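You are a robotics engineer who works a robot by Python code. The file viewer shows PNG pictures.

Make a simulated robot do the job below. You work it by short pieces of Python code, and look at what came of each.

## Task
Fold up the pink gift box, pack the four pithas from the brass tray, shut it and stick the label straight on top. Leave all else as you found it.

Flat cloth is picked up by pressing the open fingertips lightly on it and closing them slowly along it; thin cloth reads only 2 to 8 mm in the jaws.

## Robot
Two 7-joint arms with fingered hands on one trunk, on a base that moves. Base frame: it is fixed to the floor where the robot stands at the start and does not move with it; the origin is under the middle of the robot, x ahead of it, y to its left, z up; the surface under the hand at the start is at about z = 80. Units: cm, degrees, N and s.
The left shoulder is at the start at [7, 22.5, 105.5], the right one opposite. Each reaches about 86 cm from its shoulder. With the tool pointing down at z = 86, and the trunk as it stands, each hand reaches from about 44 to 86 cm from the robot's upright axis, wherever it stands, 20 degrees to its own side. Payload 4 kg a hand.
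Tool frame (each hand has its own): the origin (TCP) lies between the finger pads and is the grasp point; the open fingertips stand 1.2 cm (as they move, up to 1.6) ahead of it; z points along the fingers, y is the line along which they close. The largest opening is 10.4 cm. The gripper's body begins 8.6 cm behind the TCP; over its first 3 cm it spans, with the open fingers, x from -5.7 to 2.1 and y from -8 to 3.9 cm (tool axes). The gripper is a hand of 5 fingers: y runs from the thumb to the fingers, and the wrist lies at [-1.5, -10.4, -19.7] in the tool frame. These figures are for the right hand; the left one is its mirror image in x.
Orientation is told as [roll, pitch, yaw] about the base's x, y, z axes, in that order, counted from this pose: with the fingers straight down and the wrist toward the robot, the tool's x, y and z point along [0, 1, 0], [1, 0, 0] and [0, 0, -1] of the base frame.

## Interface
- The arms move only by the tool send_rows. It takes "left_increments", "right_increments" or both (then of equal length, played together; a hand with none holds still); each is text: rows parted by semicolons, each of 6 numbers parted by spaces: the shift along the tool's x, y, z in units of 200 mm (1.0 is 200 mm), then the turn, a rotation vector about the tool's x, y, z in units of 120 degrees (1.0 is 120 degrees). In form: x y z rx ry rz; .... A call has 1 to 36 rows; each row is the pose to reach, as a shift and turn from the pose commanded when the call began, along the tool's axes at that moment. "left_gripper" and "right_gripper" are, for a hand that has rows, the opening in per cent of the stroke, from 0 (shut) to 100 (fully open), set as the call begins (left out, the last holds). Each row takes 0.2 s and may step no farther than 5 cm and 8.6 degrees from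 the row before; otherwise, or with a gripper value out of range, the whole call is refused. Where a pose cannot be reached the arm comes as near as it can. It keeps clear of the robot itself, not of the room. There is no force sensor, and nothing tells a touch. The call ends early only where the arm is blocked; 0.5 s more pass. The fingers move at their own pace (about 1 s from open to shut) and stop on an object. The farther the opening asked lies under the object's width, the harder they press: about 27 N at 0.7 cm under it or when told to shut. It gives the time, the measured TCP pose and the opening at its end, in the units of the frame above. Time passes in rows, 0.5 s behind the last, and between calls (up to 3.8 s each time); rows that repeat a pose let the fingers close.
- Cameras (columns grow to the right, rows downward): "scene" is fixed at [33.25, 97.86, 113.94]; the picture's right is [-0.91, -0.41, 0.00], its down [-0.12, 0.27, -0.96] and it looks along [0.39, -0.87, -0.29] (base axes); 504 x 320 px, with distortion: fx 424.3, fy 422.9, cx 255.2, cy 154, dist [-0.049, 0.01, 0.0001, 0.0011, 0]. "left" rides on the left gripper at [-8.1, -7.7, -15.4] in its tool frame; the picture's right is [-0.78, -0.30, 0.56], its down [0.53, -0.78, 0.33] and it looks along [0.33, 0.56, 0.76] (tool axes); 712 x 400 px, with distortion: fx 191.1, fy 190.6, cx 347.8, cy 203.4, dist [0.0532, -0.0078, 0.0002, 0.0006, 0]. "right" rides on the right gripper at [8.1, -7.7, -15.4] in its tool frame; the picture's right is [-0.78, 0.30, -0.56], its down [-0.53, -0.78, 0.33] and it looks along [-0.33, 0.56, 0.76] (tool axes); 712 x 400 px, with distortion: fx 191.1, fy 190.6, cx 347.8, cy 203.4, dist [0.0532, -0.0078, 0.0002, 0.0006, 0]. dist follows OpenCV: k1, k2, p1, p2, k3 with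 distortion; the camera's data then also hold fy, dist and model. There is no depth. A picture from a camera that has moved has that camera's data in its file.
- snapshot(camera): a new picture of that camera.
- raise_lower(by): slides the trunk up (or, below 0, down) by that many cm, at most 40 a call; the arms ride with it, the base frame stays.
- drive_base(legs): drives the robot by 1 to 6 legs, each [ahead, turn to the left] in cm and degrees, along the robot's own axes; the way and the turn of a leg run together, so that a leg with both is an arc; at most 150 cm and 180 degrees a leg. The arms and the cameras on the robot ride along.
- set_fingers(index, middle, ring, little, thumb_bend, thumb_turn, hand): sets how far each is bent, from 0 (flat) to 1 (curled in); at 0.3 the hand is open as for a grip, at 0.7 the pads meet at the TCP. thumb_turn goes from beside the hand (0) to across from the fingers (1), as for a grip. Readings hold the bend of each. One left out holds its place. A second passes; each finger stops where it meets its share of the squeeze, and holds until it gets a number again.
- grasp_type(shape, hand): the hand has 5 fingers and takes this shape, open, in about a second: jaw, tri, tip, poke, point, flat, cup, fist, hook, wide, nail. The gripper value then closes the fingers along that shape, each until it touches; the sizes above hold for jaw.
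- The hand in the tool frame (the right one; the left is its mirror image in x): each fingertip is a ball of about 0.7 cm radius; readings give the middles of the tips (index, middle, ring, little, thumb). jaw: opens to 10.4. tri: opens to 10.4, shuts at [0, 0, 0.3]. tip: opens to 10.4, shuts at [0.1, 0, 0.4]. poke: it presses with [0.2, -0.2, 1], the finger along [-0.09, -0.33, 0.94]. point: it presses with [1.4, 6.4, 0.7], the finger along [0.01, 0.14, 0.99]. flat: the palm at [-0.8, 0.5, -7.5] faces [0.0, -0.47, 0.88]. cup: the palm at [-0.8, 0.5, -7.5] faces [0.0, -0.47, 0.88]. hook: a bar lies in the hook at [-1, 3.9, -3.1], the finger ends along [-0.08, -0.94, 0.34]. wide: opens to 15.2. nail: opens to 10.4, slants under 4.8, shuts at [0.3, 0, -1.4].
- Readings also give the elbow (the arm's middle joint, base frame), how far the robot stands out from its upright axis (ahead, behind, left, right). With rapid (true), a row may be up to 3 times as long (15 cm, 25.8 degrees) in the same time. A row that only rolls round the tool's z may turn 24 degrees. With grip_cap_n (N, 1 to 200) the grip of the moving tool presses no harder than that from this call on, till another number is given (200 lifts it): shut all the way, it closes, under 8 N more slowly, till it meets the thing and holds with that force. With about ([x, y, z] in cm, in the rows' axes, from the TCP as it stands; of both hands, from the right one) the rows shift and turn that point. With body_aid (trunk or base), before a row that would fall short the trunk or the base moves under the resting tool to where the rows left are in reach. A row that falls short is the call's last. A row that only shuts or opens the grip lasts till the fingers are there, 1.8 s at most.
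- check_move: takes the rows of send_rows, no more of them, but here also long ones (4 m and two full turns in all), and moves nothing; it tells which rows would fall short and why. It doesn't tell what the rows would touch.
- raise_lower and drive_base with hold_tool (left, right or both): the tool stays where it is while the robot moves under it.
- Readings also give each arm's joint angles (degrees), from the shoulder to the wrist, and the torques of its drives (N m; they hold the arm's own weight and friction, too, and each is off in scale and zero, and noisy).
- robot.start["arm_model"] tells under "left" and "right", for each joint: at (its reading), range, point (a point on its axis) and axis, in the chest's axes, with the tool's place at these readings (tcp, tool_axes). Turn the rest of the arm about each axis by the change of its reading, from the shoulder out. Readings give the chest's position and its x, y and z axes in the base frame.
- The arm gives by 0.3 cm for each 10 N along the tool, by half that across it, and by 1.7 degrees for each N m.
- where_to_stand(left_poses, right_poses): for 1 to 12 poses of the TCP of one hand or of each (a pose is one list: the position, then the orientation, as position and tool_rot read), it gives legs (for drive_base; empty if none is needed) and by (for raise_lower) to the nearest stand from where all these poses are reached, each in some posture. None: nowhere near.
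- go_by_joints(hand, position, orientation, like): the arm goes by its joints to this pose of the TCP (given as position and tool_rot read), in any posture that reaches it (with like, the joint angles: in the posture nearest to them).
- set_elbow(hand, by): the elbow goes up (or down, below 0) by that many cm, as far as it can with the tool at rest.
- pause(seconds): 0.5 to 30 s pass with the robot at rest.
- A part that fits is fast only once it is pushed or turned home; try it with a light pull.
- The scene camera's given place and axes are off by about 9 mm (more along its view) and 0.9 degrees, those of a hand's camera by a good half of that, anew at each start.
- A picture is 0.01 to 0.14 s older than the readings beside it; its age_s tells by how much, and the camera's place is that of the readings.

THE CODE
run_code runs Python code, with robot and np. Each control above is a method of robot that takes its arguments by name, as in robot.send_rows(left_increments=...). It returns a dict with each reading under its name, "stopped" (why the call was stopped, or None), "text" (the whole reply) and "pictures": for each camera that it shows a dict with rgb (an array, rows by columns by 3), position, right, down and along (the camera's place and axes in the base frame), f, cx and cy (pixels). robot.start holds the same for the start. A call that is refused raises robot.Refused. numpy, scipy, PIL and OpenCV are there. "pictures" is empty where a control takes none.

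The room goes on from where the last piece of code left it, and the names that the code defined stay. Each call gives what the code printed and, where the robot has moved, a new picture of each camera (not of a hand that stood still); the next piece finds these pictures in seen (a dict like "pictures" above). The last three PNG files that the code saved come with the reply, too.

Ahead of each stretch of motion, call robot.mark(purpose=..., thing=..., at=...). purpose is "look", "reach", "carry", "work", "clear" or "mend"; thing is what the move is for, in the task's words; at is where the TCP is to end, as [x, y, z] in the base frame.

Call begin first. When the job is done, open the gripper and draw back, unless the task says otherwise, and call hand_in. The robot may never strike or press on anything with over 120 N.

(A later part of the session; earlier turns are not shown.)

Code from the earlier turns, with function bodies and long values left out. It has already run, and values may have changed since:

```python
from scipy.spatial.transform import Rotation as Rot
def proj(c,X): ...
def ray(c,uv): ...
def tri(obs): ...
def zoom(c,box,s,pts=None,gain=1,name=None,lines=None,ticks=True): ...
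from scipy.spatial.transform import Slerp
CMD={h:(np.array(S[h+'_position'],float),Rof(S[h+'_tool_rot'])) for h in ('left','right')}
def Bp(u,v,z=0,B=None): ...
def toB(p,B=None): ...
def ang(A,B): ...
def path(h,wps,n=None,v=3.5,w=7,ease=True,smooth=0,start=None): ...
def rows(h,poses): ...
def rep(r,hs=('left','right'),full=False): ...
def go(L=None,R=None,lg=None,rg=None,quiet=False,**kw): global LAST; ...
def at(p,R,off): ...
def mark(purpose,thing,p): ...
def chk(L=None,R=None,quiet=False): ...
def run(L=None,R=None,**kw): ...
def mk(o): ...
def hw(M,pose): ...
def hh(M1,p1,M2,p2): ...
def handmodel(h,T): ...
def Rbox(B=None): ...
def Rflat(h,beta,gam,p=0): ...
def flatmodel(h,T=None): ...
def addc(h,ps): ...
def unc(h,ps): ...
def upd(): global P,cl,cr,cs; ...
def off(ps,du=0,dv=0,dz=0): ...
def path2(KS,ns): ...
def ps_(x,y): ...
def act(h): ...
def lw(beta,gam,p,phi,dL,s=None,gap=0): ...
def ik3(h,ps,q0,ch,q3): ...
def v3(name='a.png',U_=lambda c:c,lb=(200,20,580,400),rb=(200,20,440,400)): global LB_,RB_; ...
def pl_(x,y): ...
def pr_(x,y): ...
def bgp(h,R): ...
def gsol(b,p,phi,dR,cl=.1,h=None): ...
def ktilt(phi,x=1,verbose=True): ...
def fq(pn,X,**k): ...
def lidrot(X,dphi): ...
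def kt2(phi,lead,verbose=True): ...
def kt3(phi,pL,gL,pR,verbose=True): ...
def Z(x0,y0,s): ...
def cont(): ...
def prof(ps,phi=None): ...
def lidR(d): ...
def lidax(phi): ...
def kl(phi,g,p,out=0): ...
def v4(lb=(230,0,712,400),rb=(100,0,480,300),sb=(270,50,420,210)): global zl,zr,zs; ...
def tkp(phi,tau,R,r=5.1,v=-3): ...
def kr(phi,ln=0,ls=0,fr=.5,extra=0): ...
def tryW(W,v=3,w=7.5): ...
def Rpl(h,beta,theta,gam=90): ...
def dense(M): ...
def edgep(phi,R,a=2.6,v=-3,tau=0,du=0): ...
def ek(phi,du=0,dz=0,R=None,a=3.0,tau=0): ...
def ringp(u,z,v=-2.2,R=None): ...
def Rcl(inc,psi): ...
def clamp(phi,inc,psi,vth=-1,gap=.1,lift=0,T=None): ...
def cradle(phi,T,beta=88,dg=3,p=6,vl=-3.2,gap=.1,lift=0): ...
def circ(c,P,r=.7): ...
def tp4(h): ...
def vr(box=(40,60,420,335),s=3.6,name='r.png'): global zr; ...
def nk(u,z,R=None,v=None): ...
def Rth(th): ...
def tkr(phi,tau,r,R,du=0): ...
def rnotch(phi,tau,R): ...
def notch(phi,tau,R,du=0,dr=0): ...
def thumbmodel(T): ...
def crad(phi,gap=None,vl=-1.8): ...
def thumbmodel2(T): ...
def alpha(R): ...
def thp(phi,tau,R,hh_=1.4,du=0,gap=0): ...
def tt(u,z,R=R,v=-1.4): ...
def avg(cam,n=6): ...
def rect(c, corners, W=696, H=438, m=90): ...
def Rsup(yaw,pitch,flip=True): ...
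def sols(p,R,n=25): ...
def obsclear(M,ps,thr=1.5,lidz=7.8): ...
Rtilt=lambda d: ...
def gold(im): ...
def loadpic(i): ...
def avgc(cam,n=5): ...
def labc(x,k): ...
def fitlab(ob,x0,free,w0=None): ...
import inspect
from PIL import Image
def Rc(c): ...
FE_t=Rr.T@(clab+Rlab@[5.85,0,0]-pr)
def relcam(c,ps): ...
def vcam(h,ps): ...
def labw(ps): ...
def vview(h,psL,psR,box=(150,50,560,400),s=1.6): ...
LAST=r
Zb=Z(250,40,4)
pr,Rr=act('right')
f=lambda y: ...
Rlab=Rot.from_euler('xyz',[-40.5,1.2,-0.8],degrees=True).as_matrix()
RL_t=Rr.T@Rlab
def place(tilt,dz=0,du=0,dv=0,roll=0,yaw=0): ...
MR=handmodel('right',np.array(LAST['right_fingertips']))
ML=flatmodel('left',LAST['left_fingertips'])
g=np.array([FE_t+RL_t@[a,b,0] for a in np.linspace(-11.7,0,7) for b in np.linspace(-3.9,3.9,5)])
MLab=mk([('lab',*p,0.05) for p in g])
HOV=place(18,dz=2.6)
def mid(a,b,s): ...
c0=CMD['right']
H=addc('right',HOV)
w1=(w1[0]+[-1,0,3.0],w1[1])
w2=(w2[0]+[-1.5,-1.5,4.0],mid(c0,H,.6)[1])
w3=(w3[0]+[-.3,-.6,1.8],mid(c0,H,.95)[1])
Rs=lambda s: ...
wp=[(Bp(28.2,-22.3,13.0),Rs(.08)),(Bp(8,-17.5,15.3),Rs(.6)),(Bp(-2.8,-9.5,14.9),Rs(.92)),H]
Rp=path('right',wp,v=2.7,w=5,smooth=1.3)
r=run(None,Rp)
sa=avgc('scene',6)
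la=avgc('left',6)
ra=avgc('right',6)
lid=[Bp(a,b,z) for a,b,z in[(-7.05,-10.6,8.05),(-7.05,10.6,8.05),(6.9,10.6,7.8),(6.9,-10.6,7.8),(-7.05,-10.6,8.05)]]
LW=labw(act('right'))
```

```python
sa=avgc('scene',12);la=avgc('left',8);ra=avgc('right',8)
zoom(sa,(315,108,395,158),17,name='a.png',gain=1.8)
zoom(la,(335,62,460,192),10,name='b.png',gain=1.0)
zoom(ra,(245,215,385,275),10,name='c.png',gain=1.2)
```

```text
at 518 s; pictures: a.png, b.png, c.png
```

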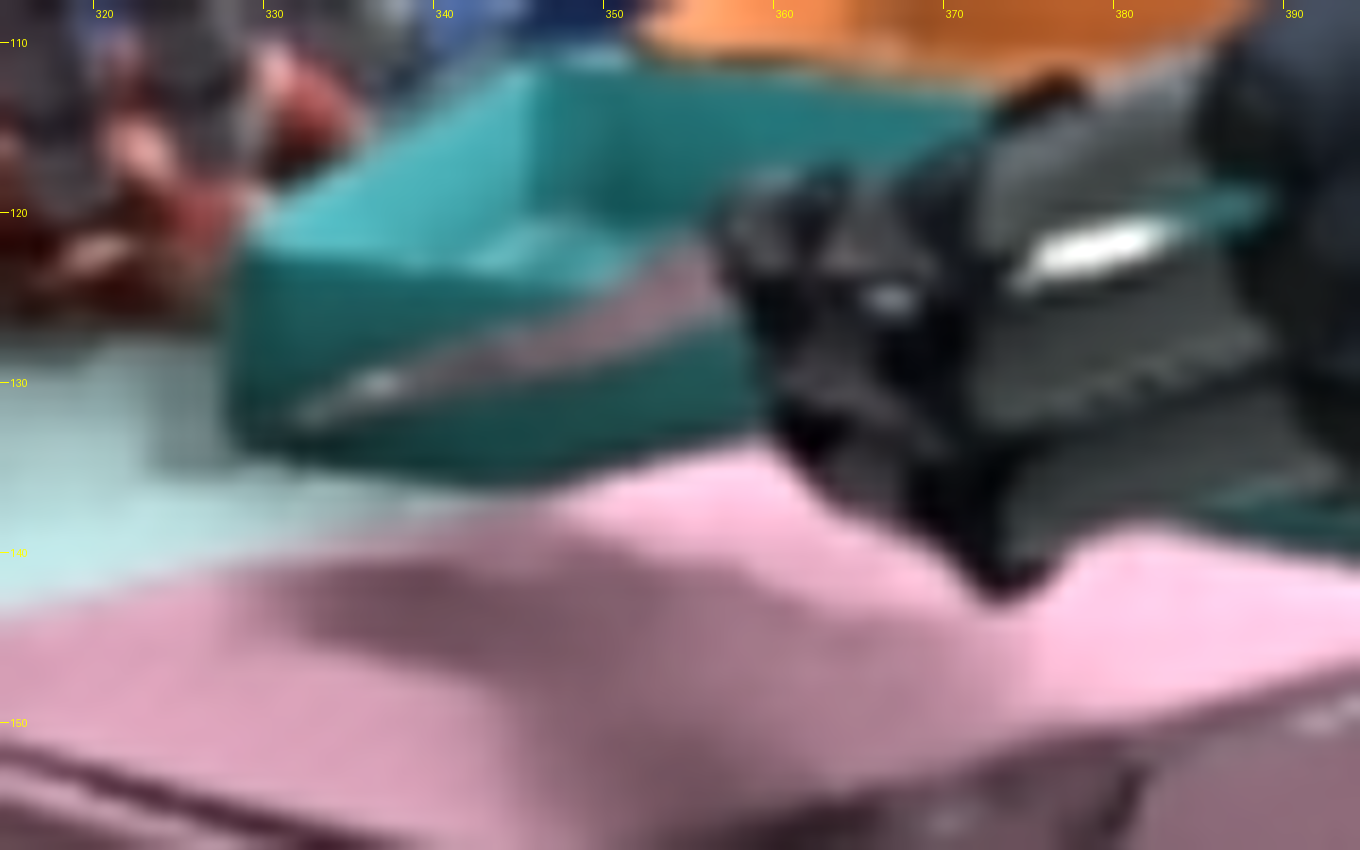

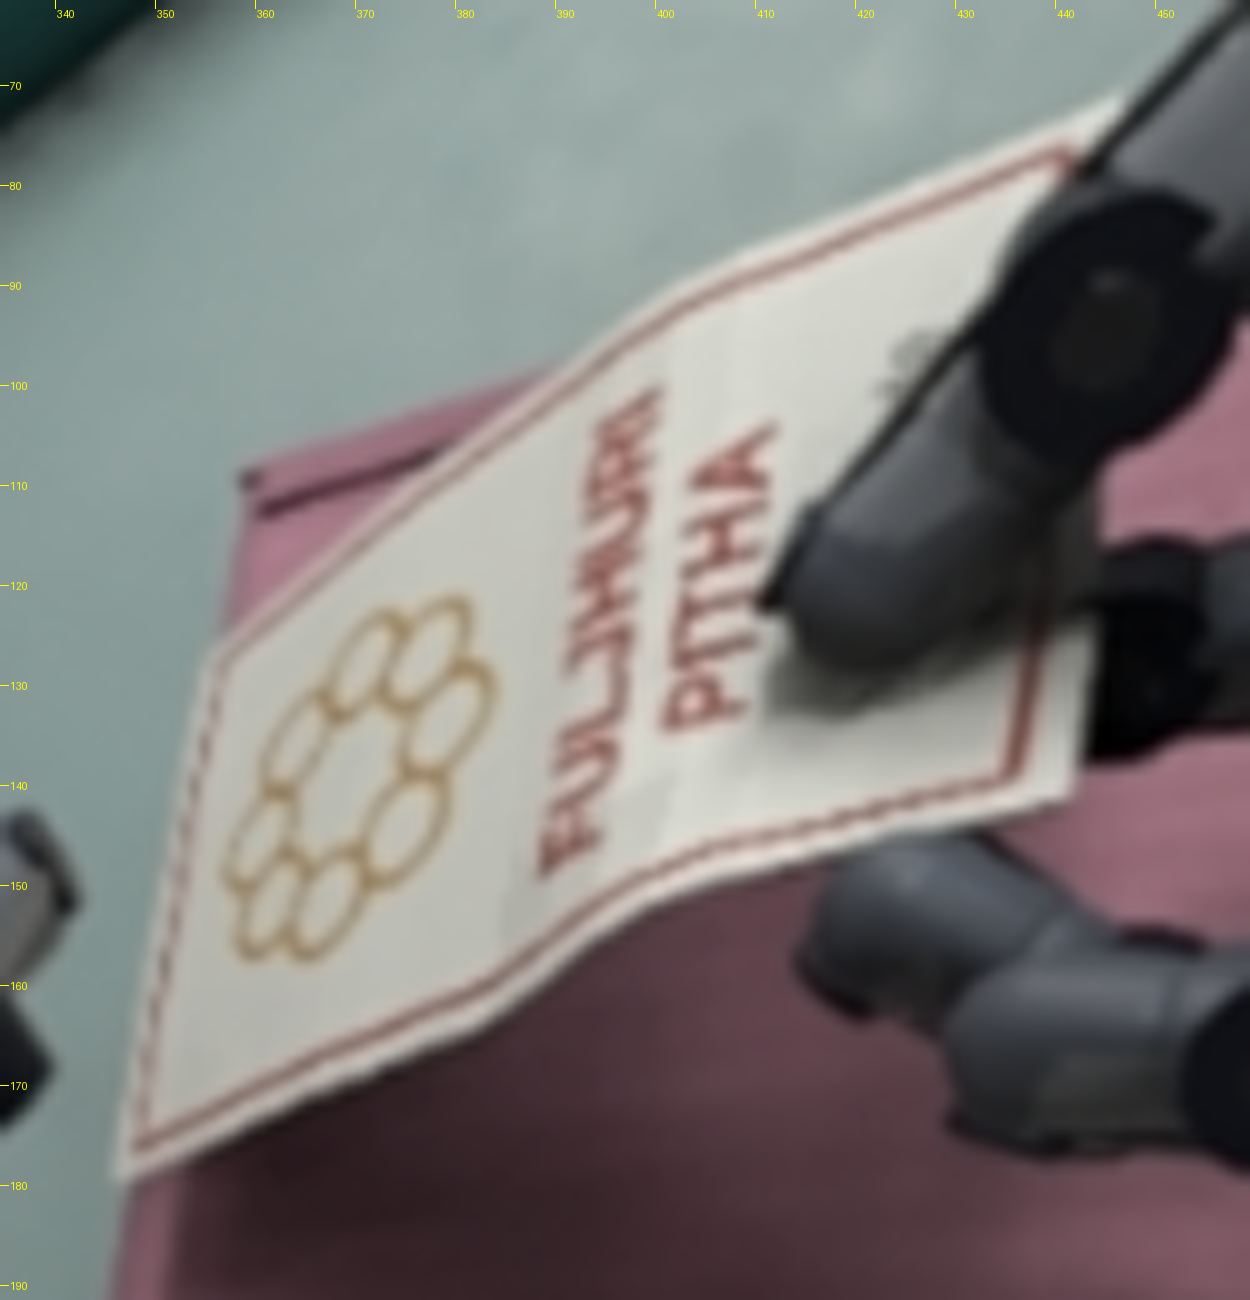

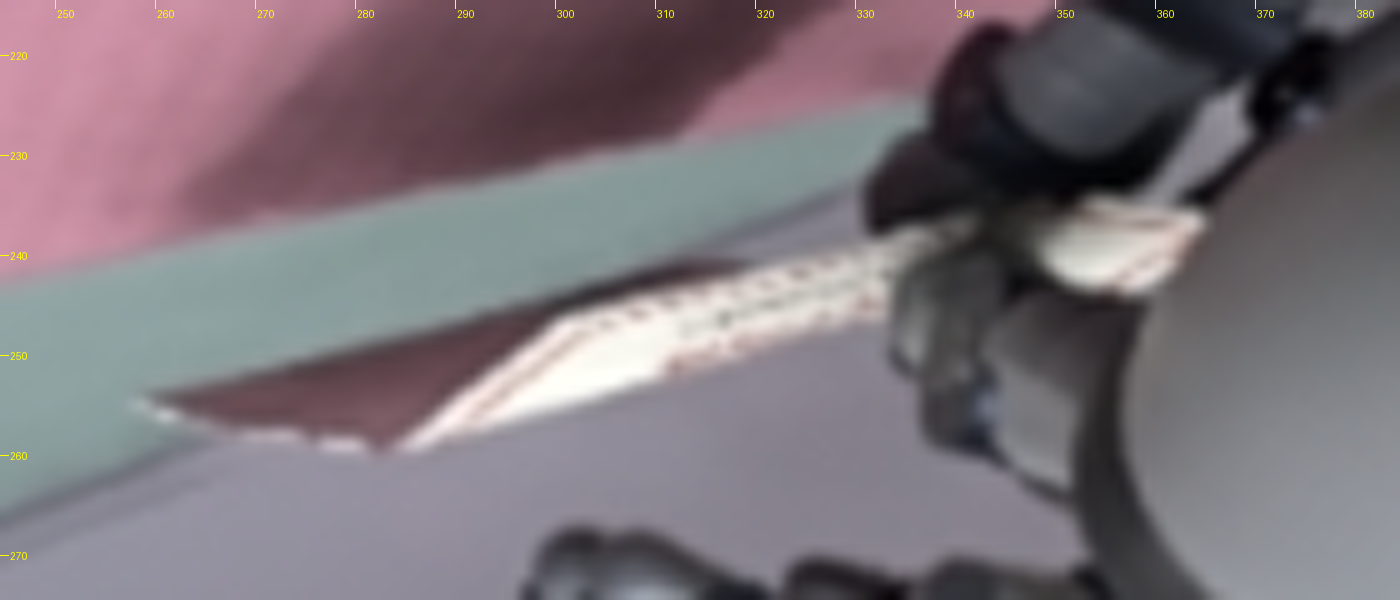

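```python
Zl,Zr,Zs=Z(335,62,10),Z(245,215,10),Z(315,108,17)
cor={'fl':(Zl(112,1186),Zr(690,260)),'fr':(Zl(205,648),Zr(125,402)),'nr':(Zl(1122,88),Zr(560,318)),'nl':(Zl(1072,798),Zr(1208,213))}
Xc={}
for k,(a,b) in cor.items():
    X,e=tri([(la,a),(ra,b)]);Xc[k]=toB(X);print(k,toB(X).round(2),e,'scene px',((proj(sa,X)-[315,108]+.5)*17).round(0))
print([np.linalg.norm(Xc[a]-Xc[b]).round(2) for a,b in(('fl','fr'),('nl','nr'),('fl','nl'),('fr','nr'))])
print(toB(np.array(LW)).round(2))
# check the right camera against the box corners seen by both
Zr5=Z(170,130,5);Zl5=Z(320,50,5)
for nm,a,b in(('lid br',Zb(440,295),Zr5(172,600)),('o br',Zb(437,278),Zr5(97,628)),('lid fr',Zb(893,147),Zr5(218,213))):
    X,e=tri([(la,a),(ra,b)]);print(nm,toB(X).round(2),e)
```

```text
fl [ 5.75  1.75 10.17] [array([-0.1, -0.1]), array([ 0. , -0.1])] scene px [243. 416.]
fr [ 5.71 -5.98 10.22] [array([0., 0.]), array([-0. ,  0.1])] scene px [604. 339.]
nr [-4.98 -5.77 13.79] [array([-0.4, -0.5]), array([ 0.3, -0.6])] scene px [1236.  221.]
nl [-4.72  1.5  14.25] [array([-1.8, -1.3]), array([ 0.9, -1.3])] scene px [885. 252.]
[np.float64(7.73), np.float64(7.28), np.float64(11.24), np.float64(11.27)]
[[ 6.1   1.99 10.2 ]
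 [ 6.1  -5.85 10.19]
 [-5.03 -5.85 13.81]
 [-5.02  1.99 13.82]
 [ 6.1   1.99 10.2 ]]
lid br [  6.93 -10.62   7.79] [array([0.2, 0.3]), array([-0.2,  0.4])]
o br [  7.36 -11.77   7.76] [array([-0.5, -0.7]), array([ 0.7, -1.1])]
lid fr [ -7.   -10.52   8.22] [array([-0.8, -0.8]), array([ 1.2, -1.6])]
at 518 s; pictures: none, as the robot has not moved
```

```python
zoom(sa,(135,130,245,220),12,name='a.png',gain=1.4)
```

```text
at 518 s; pictures: a.png
```

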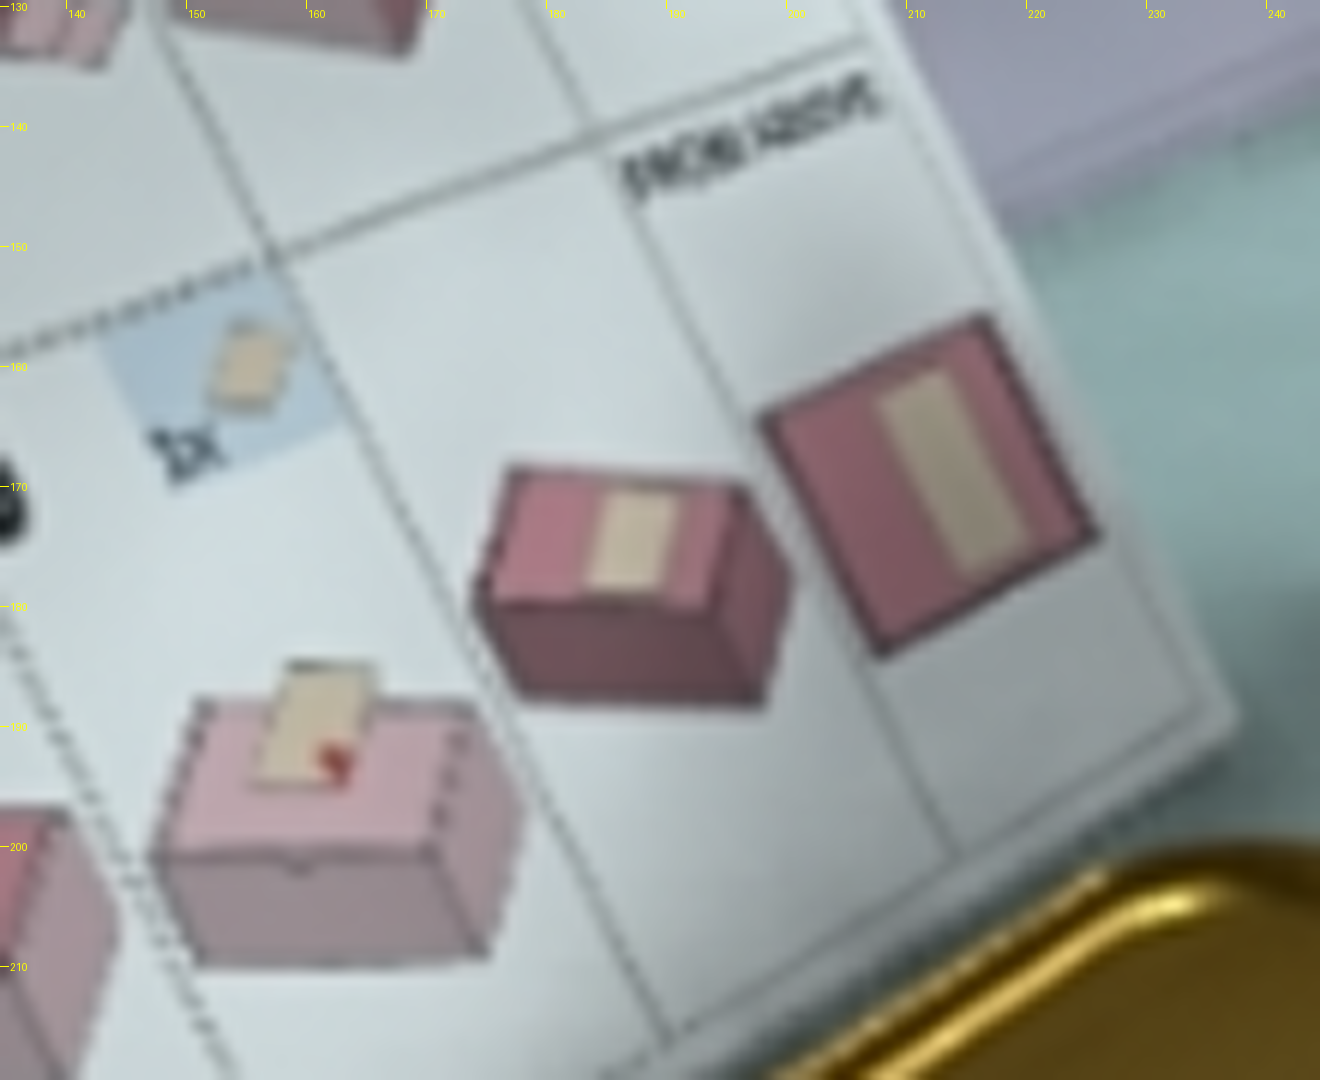

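```python
print(LAST['left_fingertips'],LAST['left_bend'])
X,e=tri([(la,Zl5(840,365)),(ra,Zr5(962,403))]);print('idx pip',toB(X).round(2),e,((proj(sa,X)-[315,108]+.5)*17).round(0))
X2,e=tri([(la,Zl5(635,385)),(ra,Zr5(880,480))]);print('idx dip',toB(X2).round(2),e,((proj(sa,X2)-[315,108]+.5)*17).round(0))
zoom(sa,(340,108,420,168),15,name='a.png',gain=2.2,pts=[np.r_[X,.95],np.r_[X2,.8]])
ML=flatmodel('left',LAST['left_fingertips']);FTn=np.array(LAST['left_fingertips'])
pa=act('right')
def about(ps,c,Rm): return (c+Rm@(ps[0]-c),Rm@ps[1])
fe=Bp(5.73,-2.11,10.2)
for dt in(0,1.5,3):
    t_=off(about(pa,fe,Rtilt(dt)),0.05,.1,-2.6);print(dt,toB(t_[0]).round(2),obsclear(MR,t_,3,8.1))
    for be,ga,p in[(80,82,35),(85,80,35),(80,75,35),(75,75,35)]:
        ps=at(Bp(4.6,-2,8.2),Rflat('left',be,ga,p),FTn[1]);print('   ',be,ga,p,hh(ML,ps,MR,t_),toB(np.array([ps[0]+ps[1]@t for t in FTn])).round(1).tolist() if dt==0 else '',obsclear(ML,ps,8))
```

```text
[[-1.2, 9.53, -2.49], [1.09, 10.66, -1.91], [3.23, 9.68, -2.4], [5.49, 7.36, -3.44], [-4.0, 5.66, -4.69]] [0.0, 0.0, 0.01, 0.01, 0.7, 0.0]
idx pip [-7.59 -0.43 12.75] [array([-1.1, -0.5]), array([ 0.6, -0.7])] [1154.  385.]
idx dip [-5.   -0.72 12.91] [array([-0.4, -0.3]), array([ 0.3, -0.4])] [1001.  335.]
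0 [-3.77 -0.28 10.99] {'box-idx2': -0.1}
    80 82 35 (1.4, np.str_('th'), np.str_('ring')) [[2.2, -1.5, 9.2], [4.6, -2.0, 8.2], [6.5, -0.6, 8.6], [8.3, 2.1, 9.6], [-1.1, 1.3, 12.1]] {'table-mid': 7.5, 'box-mid': -0.3}
    85 80 35 (1.8, np.str_('th'), np.str_('ring')) [[2.3, -1.4, 9.2], [4.6, -2.0, 8.2], [6.6, -0.7, 8.5], [8.6, 1.9, 9.5], [-0.7, 1.7, 12.3]] {'table-mid': 7.5, 'shelf-wrist': 7.1, 'box-mid': -0.3}
    80 75 35 (1.7, np.str_('th'), np.str_('th')) [[2.3, -1.7, 9.4], [4.6, -2.0, 8.2], [6.4, -0.4, 8.3], [8.1, 2.4, 9.2], [-0.9, 1.0, 12.6]] {'table-mid': 7.5, 'shelf-wrist': 7.8, 'box-mid': -0.3}
    75 75 35 (1.3, np.str_('th'), np.str_('th')) [[2.3, -1.9, 9.4], [4.6, -2.0, 8.2], [6.3, -0.3, 8.3], [7.7, 2.7, 9.2], [-1.1, 0.5, 12.6]] {'table-mid': 7.5, 'box-mid': -0.3}
1.5 [-3.68 -0.28 11.24] {'box-idx2': 0.2}
    80 82 35 (1.2, np.str_('th'), np.str_('ring'))  {'table-mid': 7.5, 'box-mid': -0.3}
    85 80 35 (1.6, np.str_('th'), np.str_('ring'))  {'table-mid': 7.5, 'shelf-wrist': 7.1, 'box-mid': -0.3}
    80 75 35 (1.6, np.str_('th'), np.str_('th'))  {'table-mid': 7.5, 'shelf-wrist': 7.8, 'box-mid': -0.3}
    75 75 35 (1.2, np.str_('th'), np.str_('th'))  {'table-mid': 7.5, 'box-mid': -0.3}
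3 [-3.58 -0.28 11.49] {'box-idx2': 0.6}
    80 82 35 (1.0, np.str_('th'), np.str_('ring'))  {'table-mid': 7.5, 'box-mid': -0.3}
    85 80 35 (1.4, np.str_('th'), np.str_('ring'))  {'table-mid': 7.5, 'shelf-wrist': 7.1, 'box-mid': -0.3}
    80 75 35 (1.4, np.str_('th'), np.str_('ring'))  {'table-mid': 7.5, 'shelf-wrist': 7.8, 'box-mid': -0.3}
    75 75 35 (1.0, np.str_('th'), np.str_('th'))  {'table-mid': 7.5, 'box-mid': -0.3}
at 518 s; pictures: a.png
```

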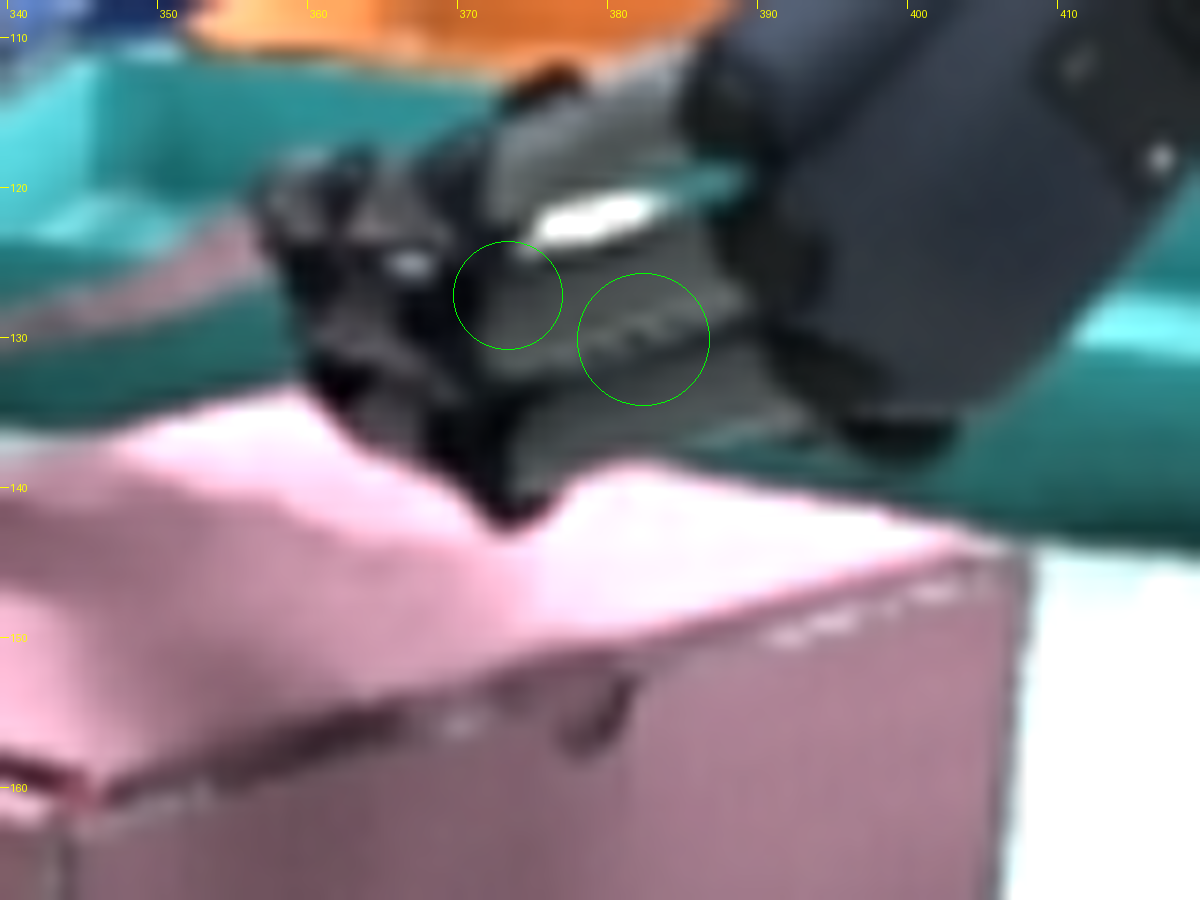

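```python
Z2=Z(340,108,15)
for p in((507,535),(890,468)):
    d=ray(sa,Z2(*p));o=toB(sa['position']);db=Rbox().T@d
    for v in(-1,0,1,2,3):
        t=(v-o[1])/db[1];print(p,(o+t*db).round(2))
Xm=toB(hw(MR,pa))
for n in('idx','mid','mid2','idx2','ring'):
    i=[j for j,m in enumerate(MR['n']) if m==n];k=min(i,key=lambda j:Xm[j,2]-MR['r'][j]);print(n,Xm[k].round(2),MR['r'][k])
```

```text
(507, 535) [-5.12 -1.    9.22]
(507, 535) [-5.83  0.    9.53]
(507, 535) [-6.55  1.    9.84]
(507, 535) [-7.26  2.   10.16]
(507, 535) [-7.98  3.   10.47]
(890, 468) [-11.44  -1.    11.52]
(890, 468) [-12.08   0.    11.8 ]
(890, 468) [-12.71   1.    12.08]
(890, 468) [-13.34   2.    12.37]
(890, 468) [-13.98   3.    12.65]
idx [-7.26  0.9  11.52] 0.9
mid [-7.7   2.88 12.11] 0.9
mid2 [-7.7   2.88 12.11] 0.95
idx2 [-7.26  0.9  11.52] 0.95
ring [-7.52  4.03 13.31] 0.9
at 518 s; pictures: none, as the robot has not moved
```

```python
Xw=hw(MR,pa)
sel=[i for i,n in enumerate(MR['n']) if n in('mid','mid2')]
sel2=[i for i,n in enumerate(MR['n']) if n in('idx','idx2')]
I1=zoom(sa,(345,108,410,158),12,gain=2.4,pts=np.c_[Xw,MR['r']][sel]);I2=zoom(sa,(345,108,410,158),12,gain=2.4,pts=np.c_[Xw,MR['r']][sel2])
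Image.fromarray(np.hstack([np.array(I1),np.array(I2)])).save('a.png')
zoom(la,(400,80,580,210),7,name='b.png',gain=2,pts=np.c_[Xw,MR['r']][sel+sel2])
zoom(ra,(320,160,430,260),10,name='c.png',gain=2,pts=np.c_[Xw,MR['r']][sel[:6]])
```

```text
at 518 s; pictures: a.png, b.png, c.png
```

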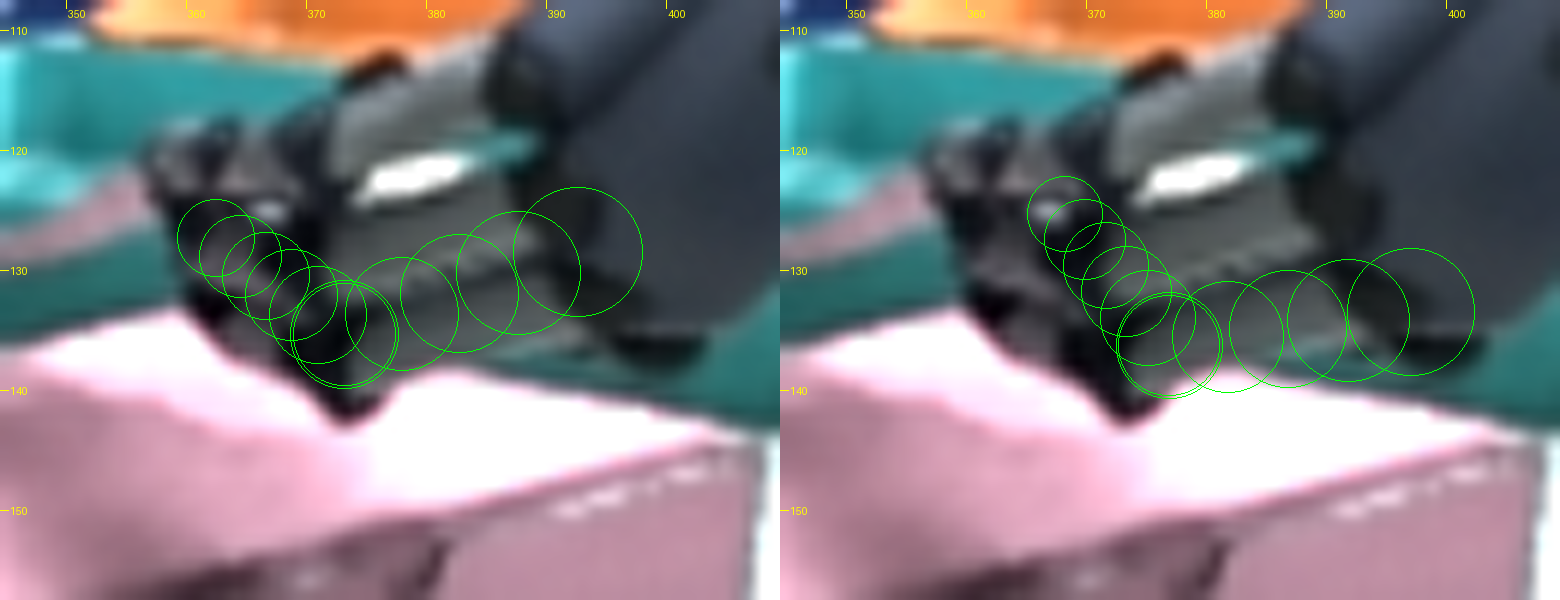

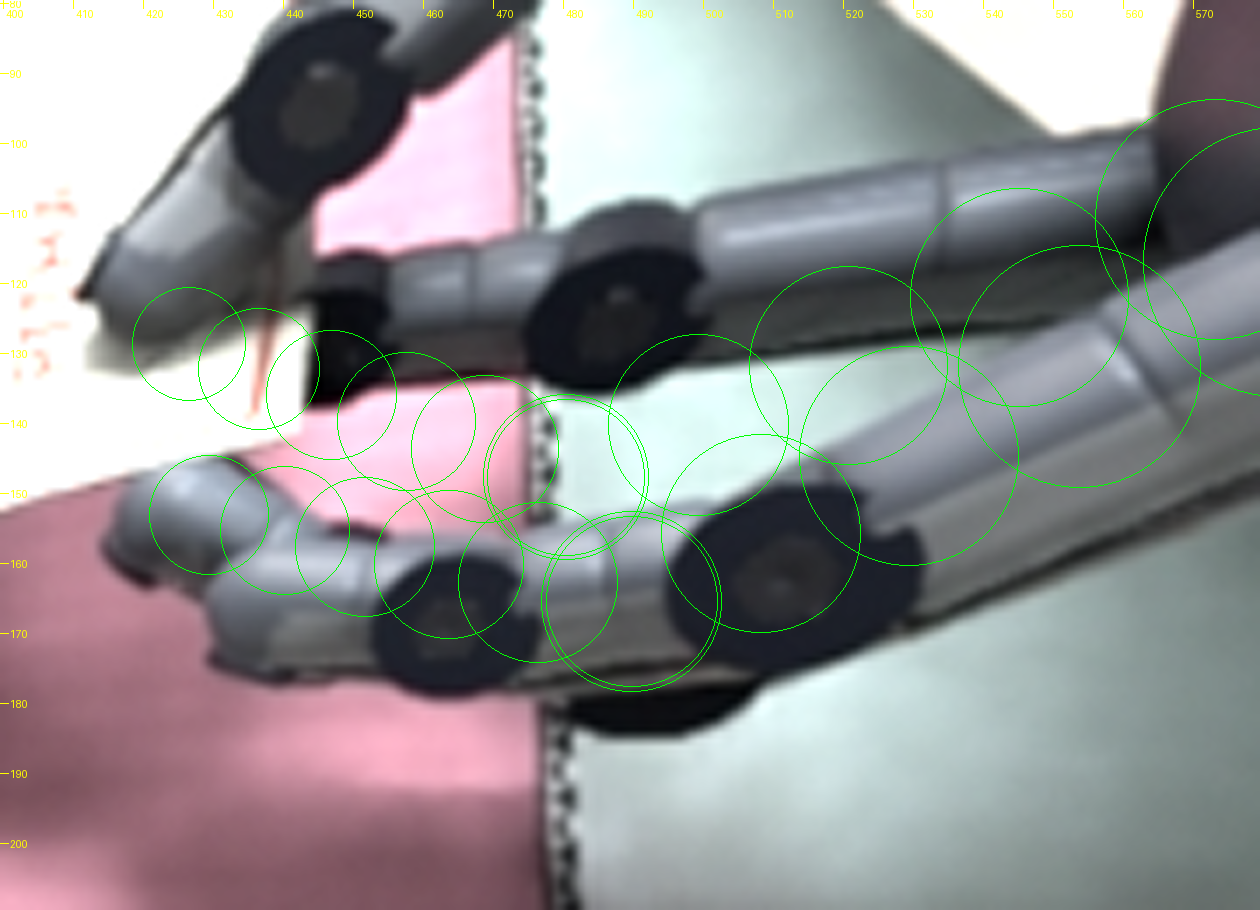

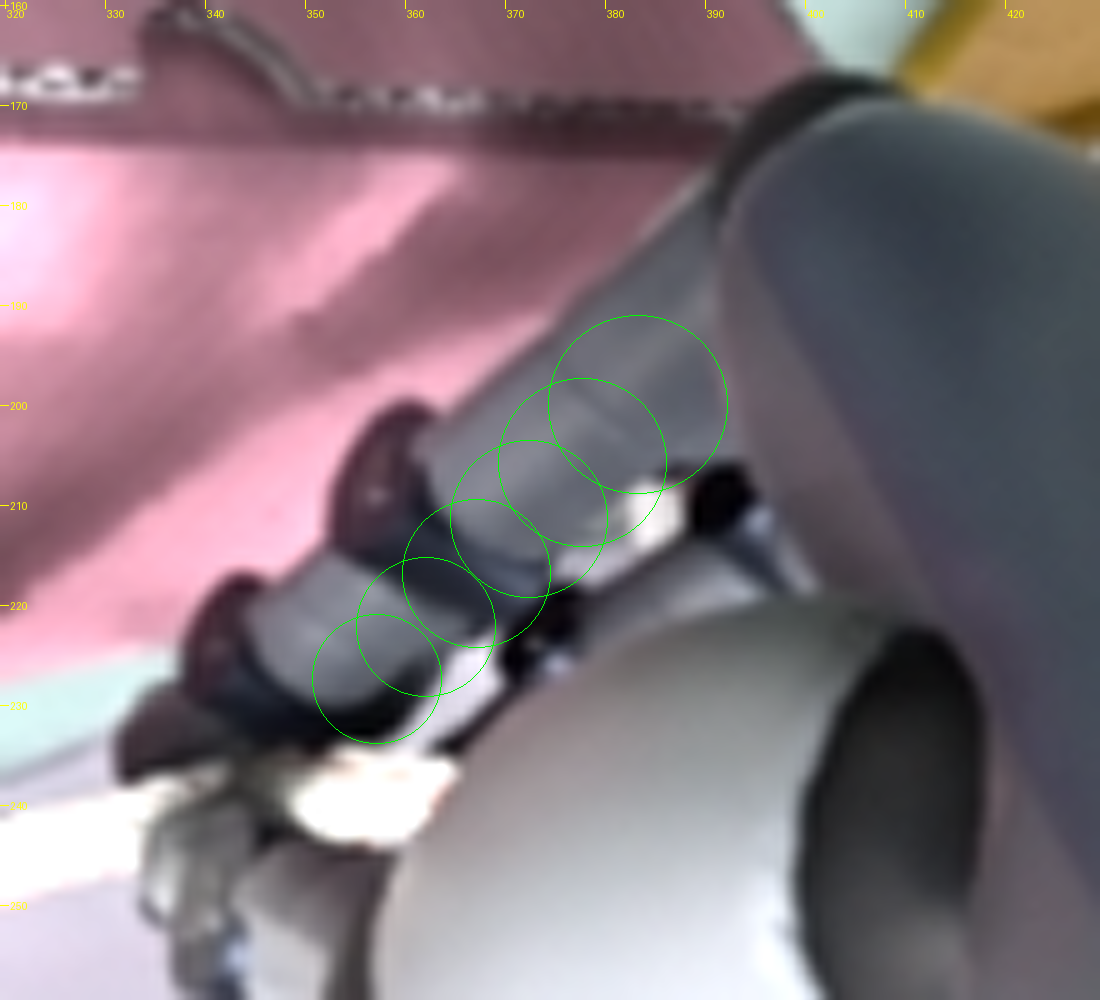

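```python
FTn=np.array([[-1.18,9.57,-2.44],[1.06,10.67,-1.92],[3.24,9.7,-2.39],[5.45,7.45,-3.5],[-4.02,5.68,-4.69]]);ML=flatmodel('left',FTn)
RP=Rflat('left',84,82,35)
lp=lambda u,v,z,R_=RP:addc('left',at(Bp(u,v,z),R_,FTn[1]))
cR=CMD['right'];feC=fe+(cR[0]-pa[0])
R_a=off(about(cR,feC,Rtilt(3)),0.03,.1,-1.9)
R_b=off(about(cR,feC,Rtilt(3)),0.03,.1,-2.5)
R_c=off(about(cR,feC,Rtilt(3)),0.13,.1,-2.55)
KS=[(lp(7.2,-1.0,12.0,mid(CMD['left'],(CMD['left'][0],RP),.7)[1]),R_a),(lp(5.2,-1.9,10.3),R_b),(lp(4.75,-2.1,8.9),mid(R_b,R_c,.5)),(lp(4.7,-2.1,7.95),R_c)]
Lp,Rp=path2(KS,[3,2,2,2]);Lp+= [Lp[-1]]*1;Rp+=[Rp[-1]]*1
chk(Lp,Rp)
for a,b in zip(Lp,Rp):
    b_=(b[0]+pa[0]-cR[0],b[1]);a_=unc('left',a)
    print(toB(a_[0]+a_[1]@FTn[1]).round(1),toB(b_[0]+b_[1]@(pa[1].T@(fe-pa[0]))).round(2),hh(ML,a_,MR,b_),hh(ML,a_,MLab,b_)[:2],obsclear(ML,a_,6))
```

```text
11 rows: every row is in reach
[ 9.5  0.4 12.8] [ 5.74 -2.09  9.88] (5.5, np.str_('th'), np.str_('ring')) (3.1, np.str_('idx')) {'shelf-wrist': 5.9, 'box-mid': 4.8}
[ 8.6 -0.3 12.5] [ 5.75 -2.06  9.22] (5.0, np.str_('th'), np.str_('ring')) (3.1, np.str_('idx')) {'shelf-wrist': 5.2, 'box-mid': 4.1}
[ 7.6 -0.8 12.1] [ 5.76 -2.02  8.55] (4.4, np.str_('th'), np.str_('ring')) (3.1, np.str_('idx')) {'shelf-wrist': 4.6, 'box-mid': 3.6}
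[ 6.5 -1.3 11.4] [ 5.76 -2.01  8.11] (3.7, np.str_('th'), np.str_('ring')) (2.7, np.str_('mid')) {'shelf-wrist': 4.7, 'box-mid': 2.9}
[ 5.5 -1.8 10.5] [ 5.76 -2.01  7.8 ] (2.8, np.str_('th'), np.str_('ring')) (1.6, np.str_('mid')) {'shelf-wrist': 5.2, 'box-mid': 2.0}
[ 5.  -2.   9.8] [ 5.78 -2.01  7.7 ] (2.1, np.str_('th'), np.str_('ring')) (0.8, np.str_('mid')) {'shelf-wrist': 5.8, 'box-mid': 1.3}
[ 4.8 -2.1  9. ] [ 5.81 -2.01  7.69] (1.7, np.str_('th'), np.str_('ring')) (0.1, np.str_('mid')) {'box-mid': 0.5}
[ 4.7 -2.1  8.5] [ 5.84 -2.01  7.68] (1.4, np.str_('th'), np.str_('ring')) (-0.3, np.str_('mid')) {'box-mid': -0.0}
[ 4.7 -2.1  8.1] [ 5.86 -2.01  7.67] (1.3, np.str_('th'), np.str_('ring')) (-0.4, np.str_('idx')) {'box-mid': -0.4}
[ 4.7 -2.1  8. ] [ 5.86 -2.01  7.66] (1.3, np.str_('th'), np.str_('ring')) (-0.5, np.str_('mid')) {'box-mid': -0.5}
[ 4.7 -2.1  8. ] [ 5.86 -2.01  7.66] (1.3, np.str_('th'), np.str_('ring')) (-0.5, np.str_('mid')) {'box-mid': -0.5}
at 518 s; pictures: scene
```

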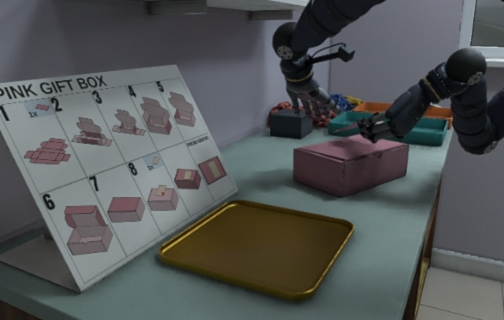

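```python
mark('work','label',Lp[-1][0])
r=run(Lp,Rp)
upd();sa=avgc('scene',6);la=avgc('left',6);ra=avgc('right',6)
tgt=[Bp(a,b,7.8+(6.9-a)*.018) for a,b in[(5.75,1.87),(5.75,-5.87),(-5.8,-5.87),(-5.8,1.87),(5.75,1.87)]]
zoom(sa,(280,95,430,205),8,name='a.png',gain=1.4,lines=[tgt])
zoom(la,(250,20,560,340),4,name='b.png',gain=1.2,lines=[lid,tgt])
zoom(ra,(130,150,450,320),4,name='c.png',gain=1.3,lines=[lid,tgt])
```

```text
t 521.0 chest [-2.13, -0.01, 114.26]
left pos [57.28  7.86 87.7 ] err [-0.15 -0.04  0.49] rot err [-0.81 -0.06  0.23] open 9.61 flat elbow [36.83, 28.53, 117.69]
   q [98.1, 13.7, -124.4, 52.8, -29.3, 70.3, 95.8] tq [17.78, -1.51, 4.09, -1.67, 0.08, -0.08, 0.27]
   bend [0.0, 0.0, 0.01, 0.0, 0.7, 0.0] tips [[-1.2, 9.53, -2.49], [0.96, 10.65, -2.14], [3.23, 9.68, -2.4], [5.56, 7.49, -3.44], [-4.0, 5.66, -4.69]]
   tips in box [[2.45, -1.48, 9.36], [4.71, -2.15, 8.66], [6.8, -0.8, 8.77], [8.82, 1.69, 9.78], [-0.67, 1.6, 12.25]]
right pos [48.74  2.53 91.6 ] err [ 0.08 -0.25 -0.01] rot err [ 0.27  0.17 -0.13] open 0.01 fingers elbow [24.59, -20.92, 87.58]
   q [34.2, -0.4, -56.6, 113.9, -8.3, -100.7, -74.4] tq [10.95, -5.3, 2.68, 4.53, -0.44, 1.36, -0.14]
   bend [0.71, 0.62, 0.65, 0.6, 0.67, 1.0] tips [[0.61, 0.06, 0.37], [-1.14, 1.75, 0.24], [-2.69, 1.45, 0.01], [-4.34, 2.18, -0.99], [-0.1, -0.78, 0.18]]
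   tips in box [[-3.31, -0.73, 11.14], [-3.61, 1.69, 11.09], [-3.52, 2.65, 12.36], [-4.42, 4.31, 13.19], [-3.17, -0.75, 12.25]]
at 521 s; pictures: scene, right, left, a.png, b.png, c.png
```

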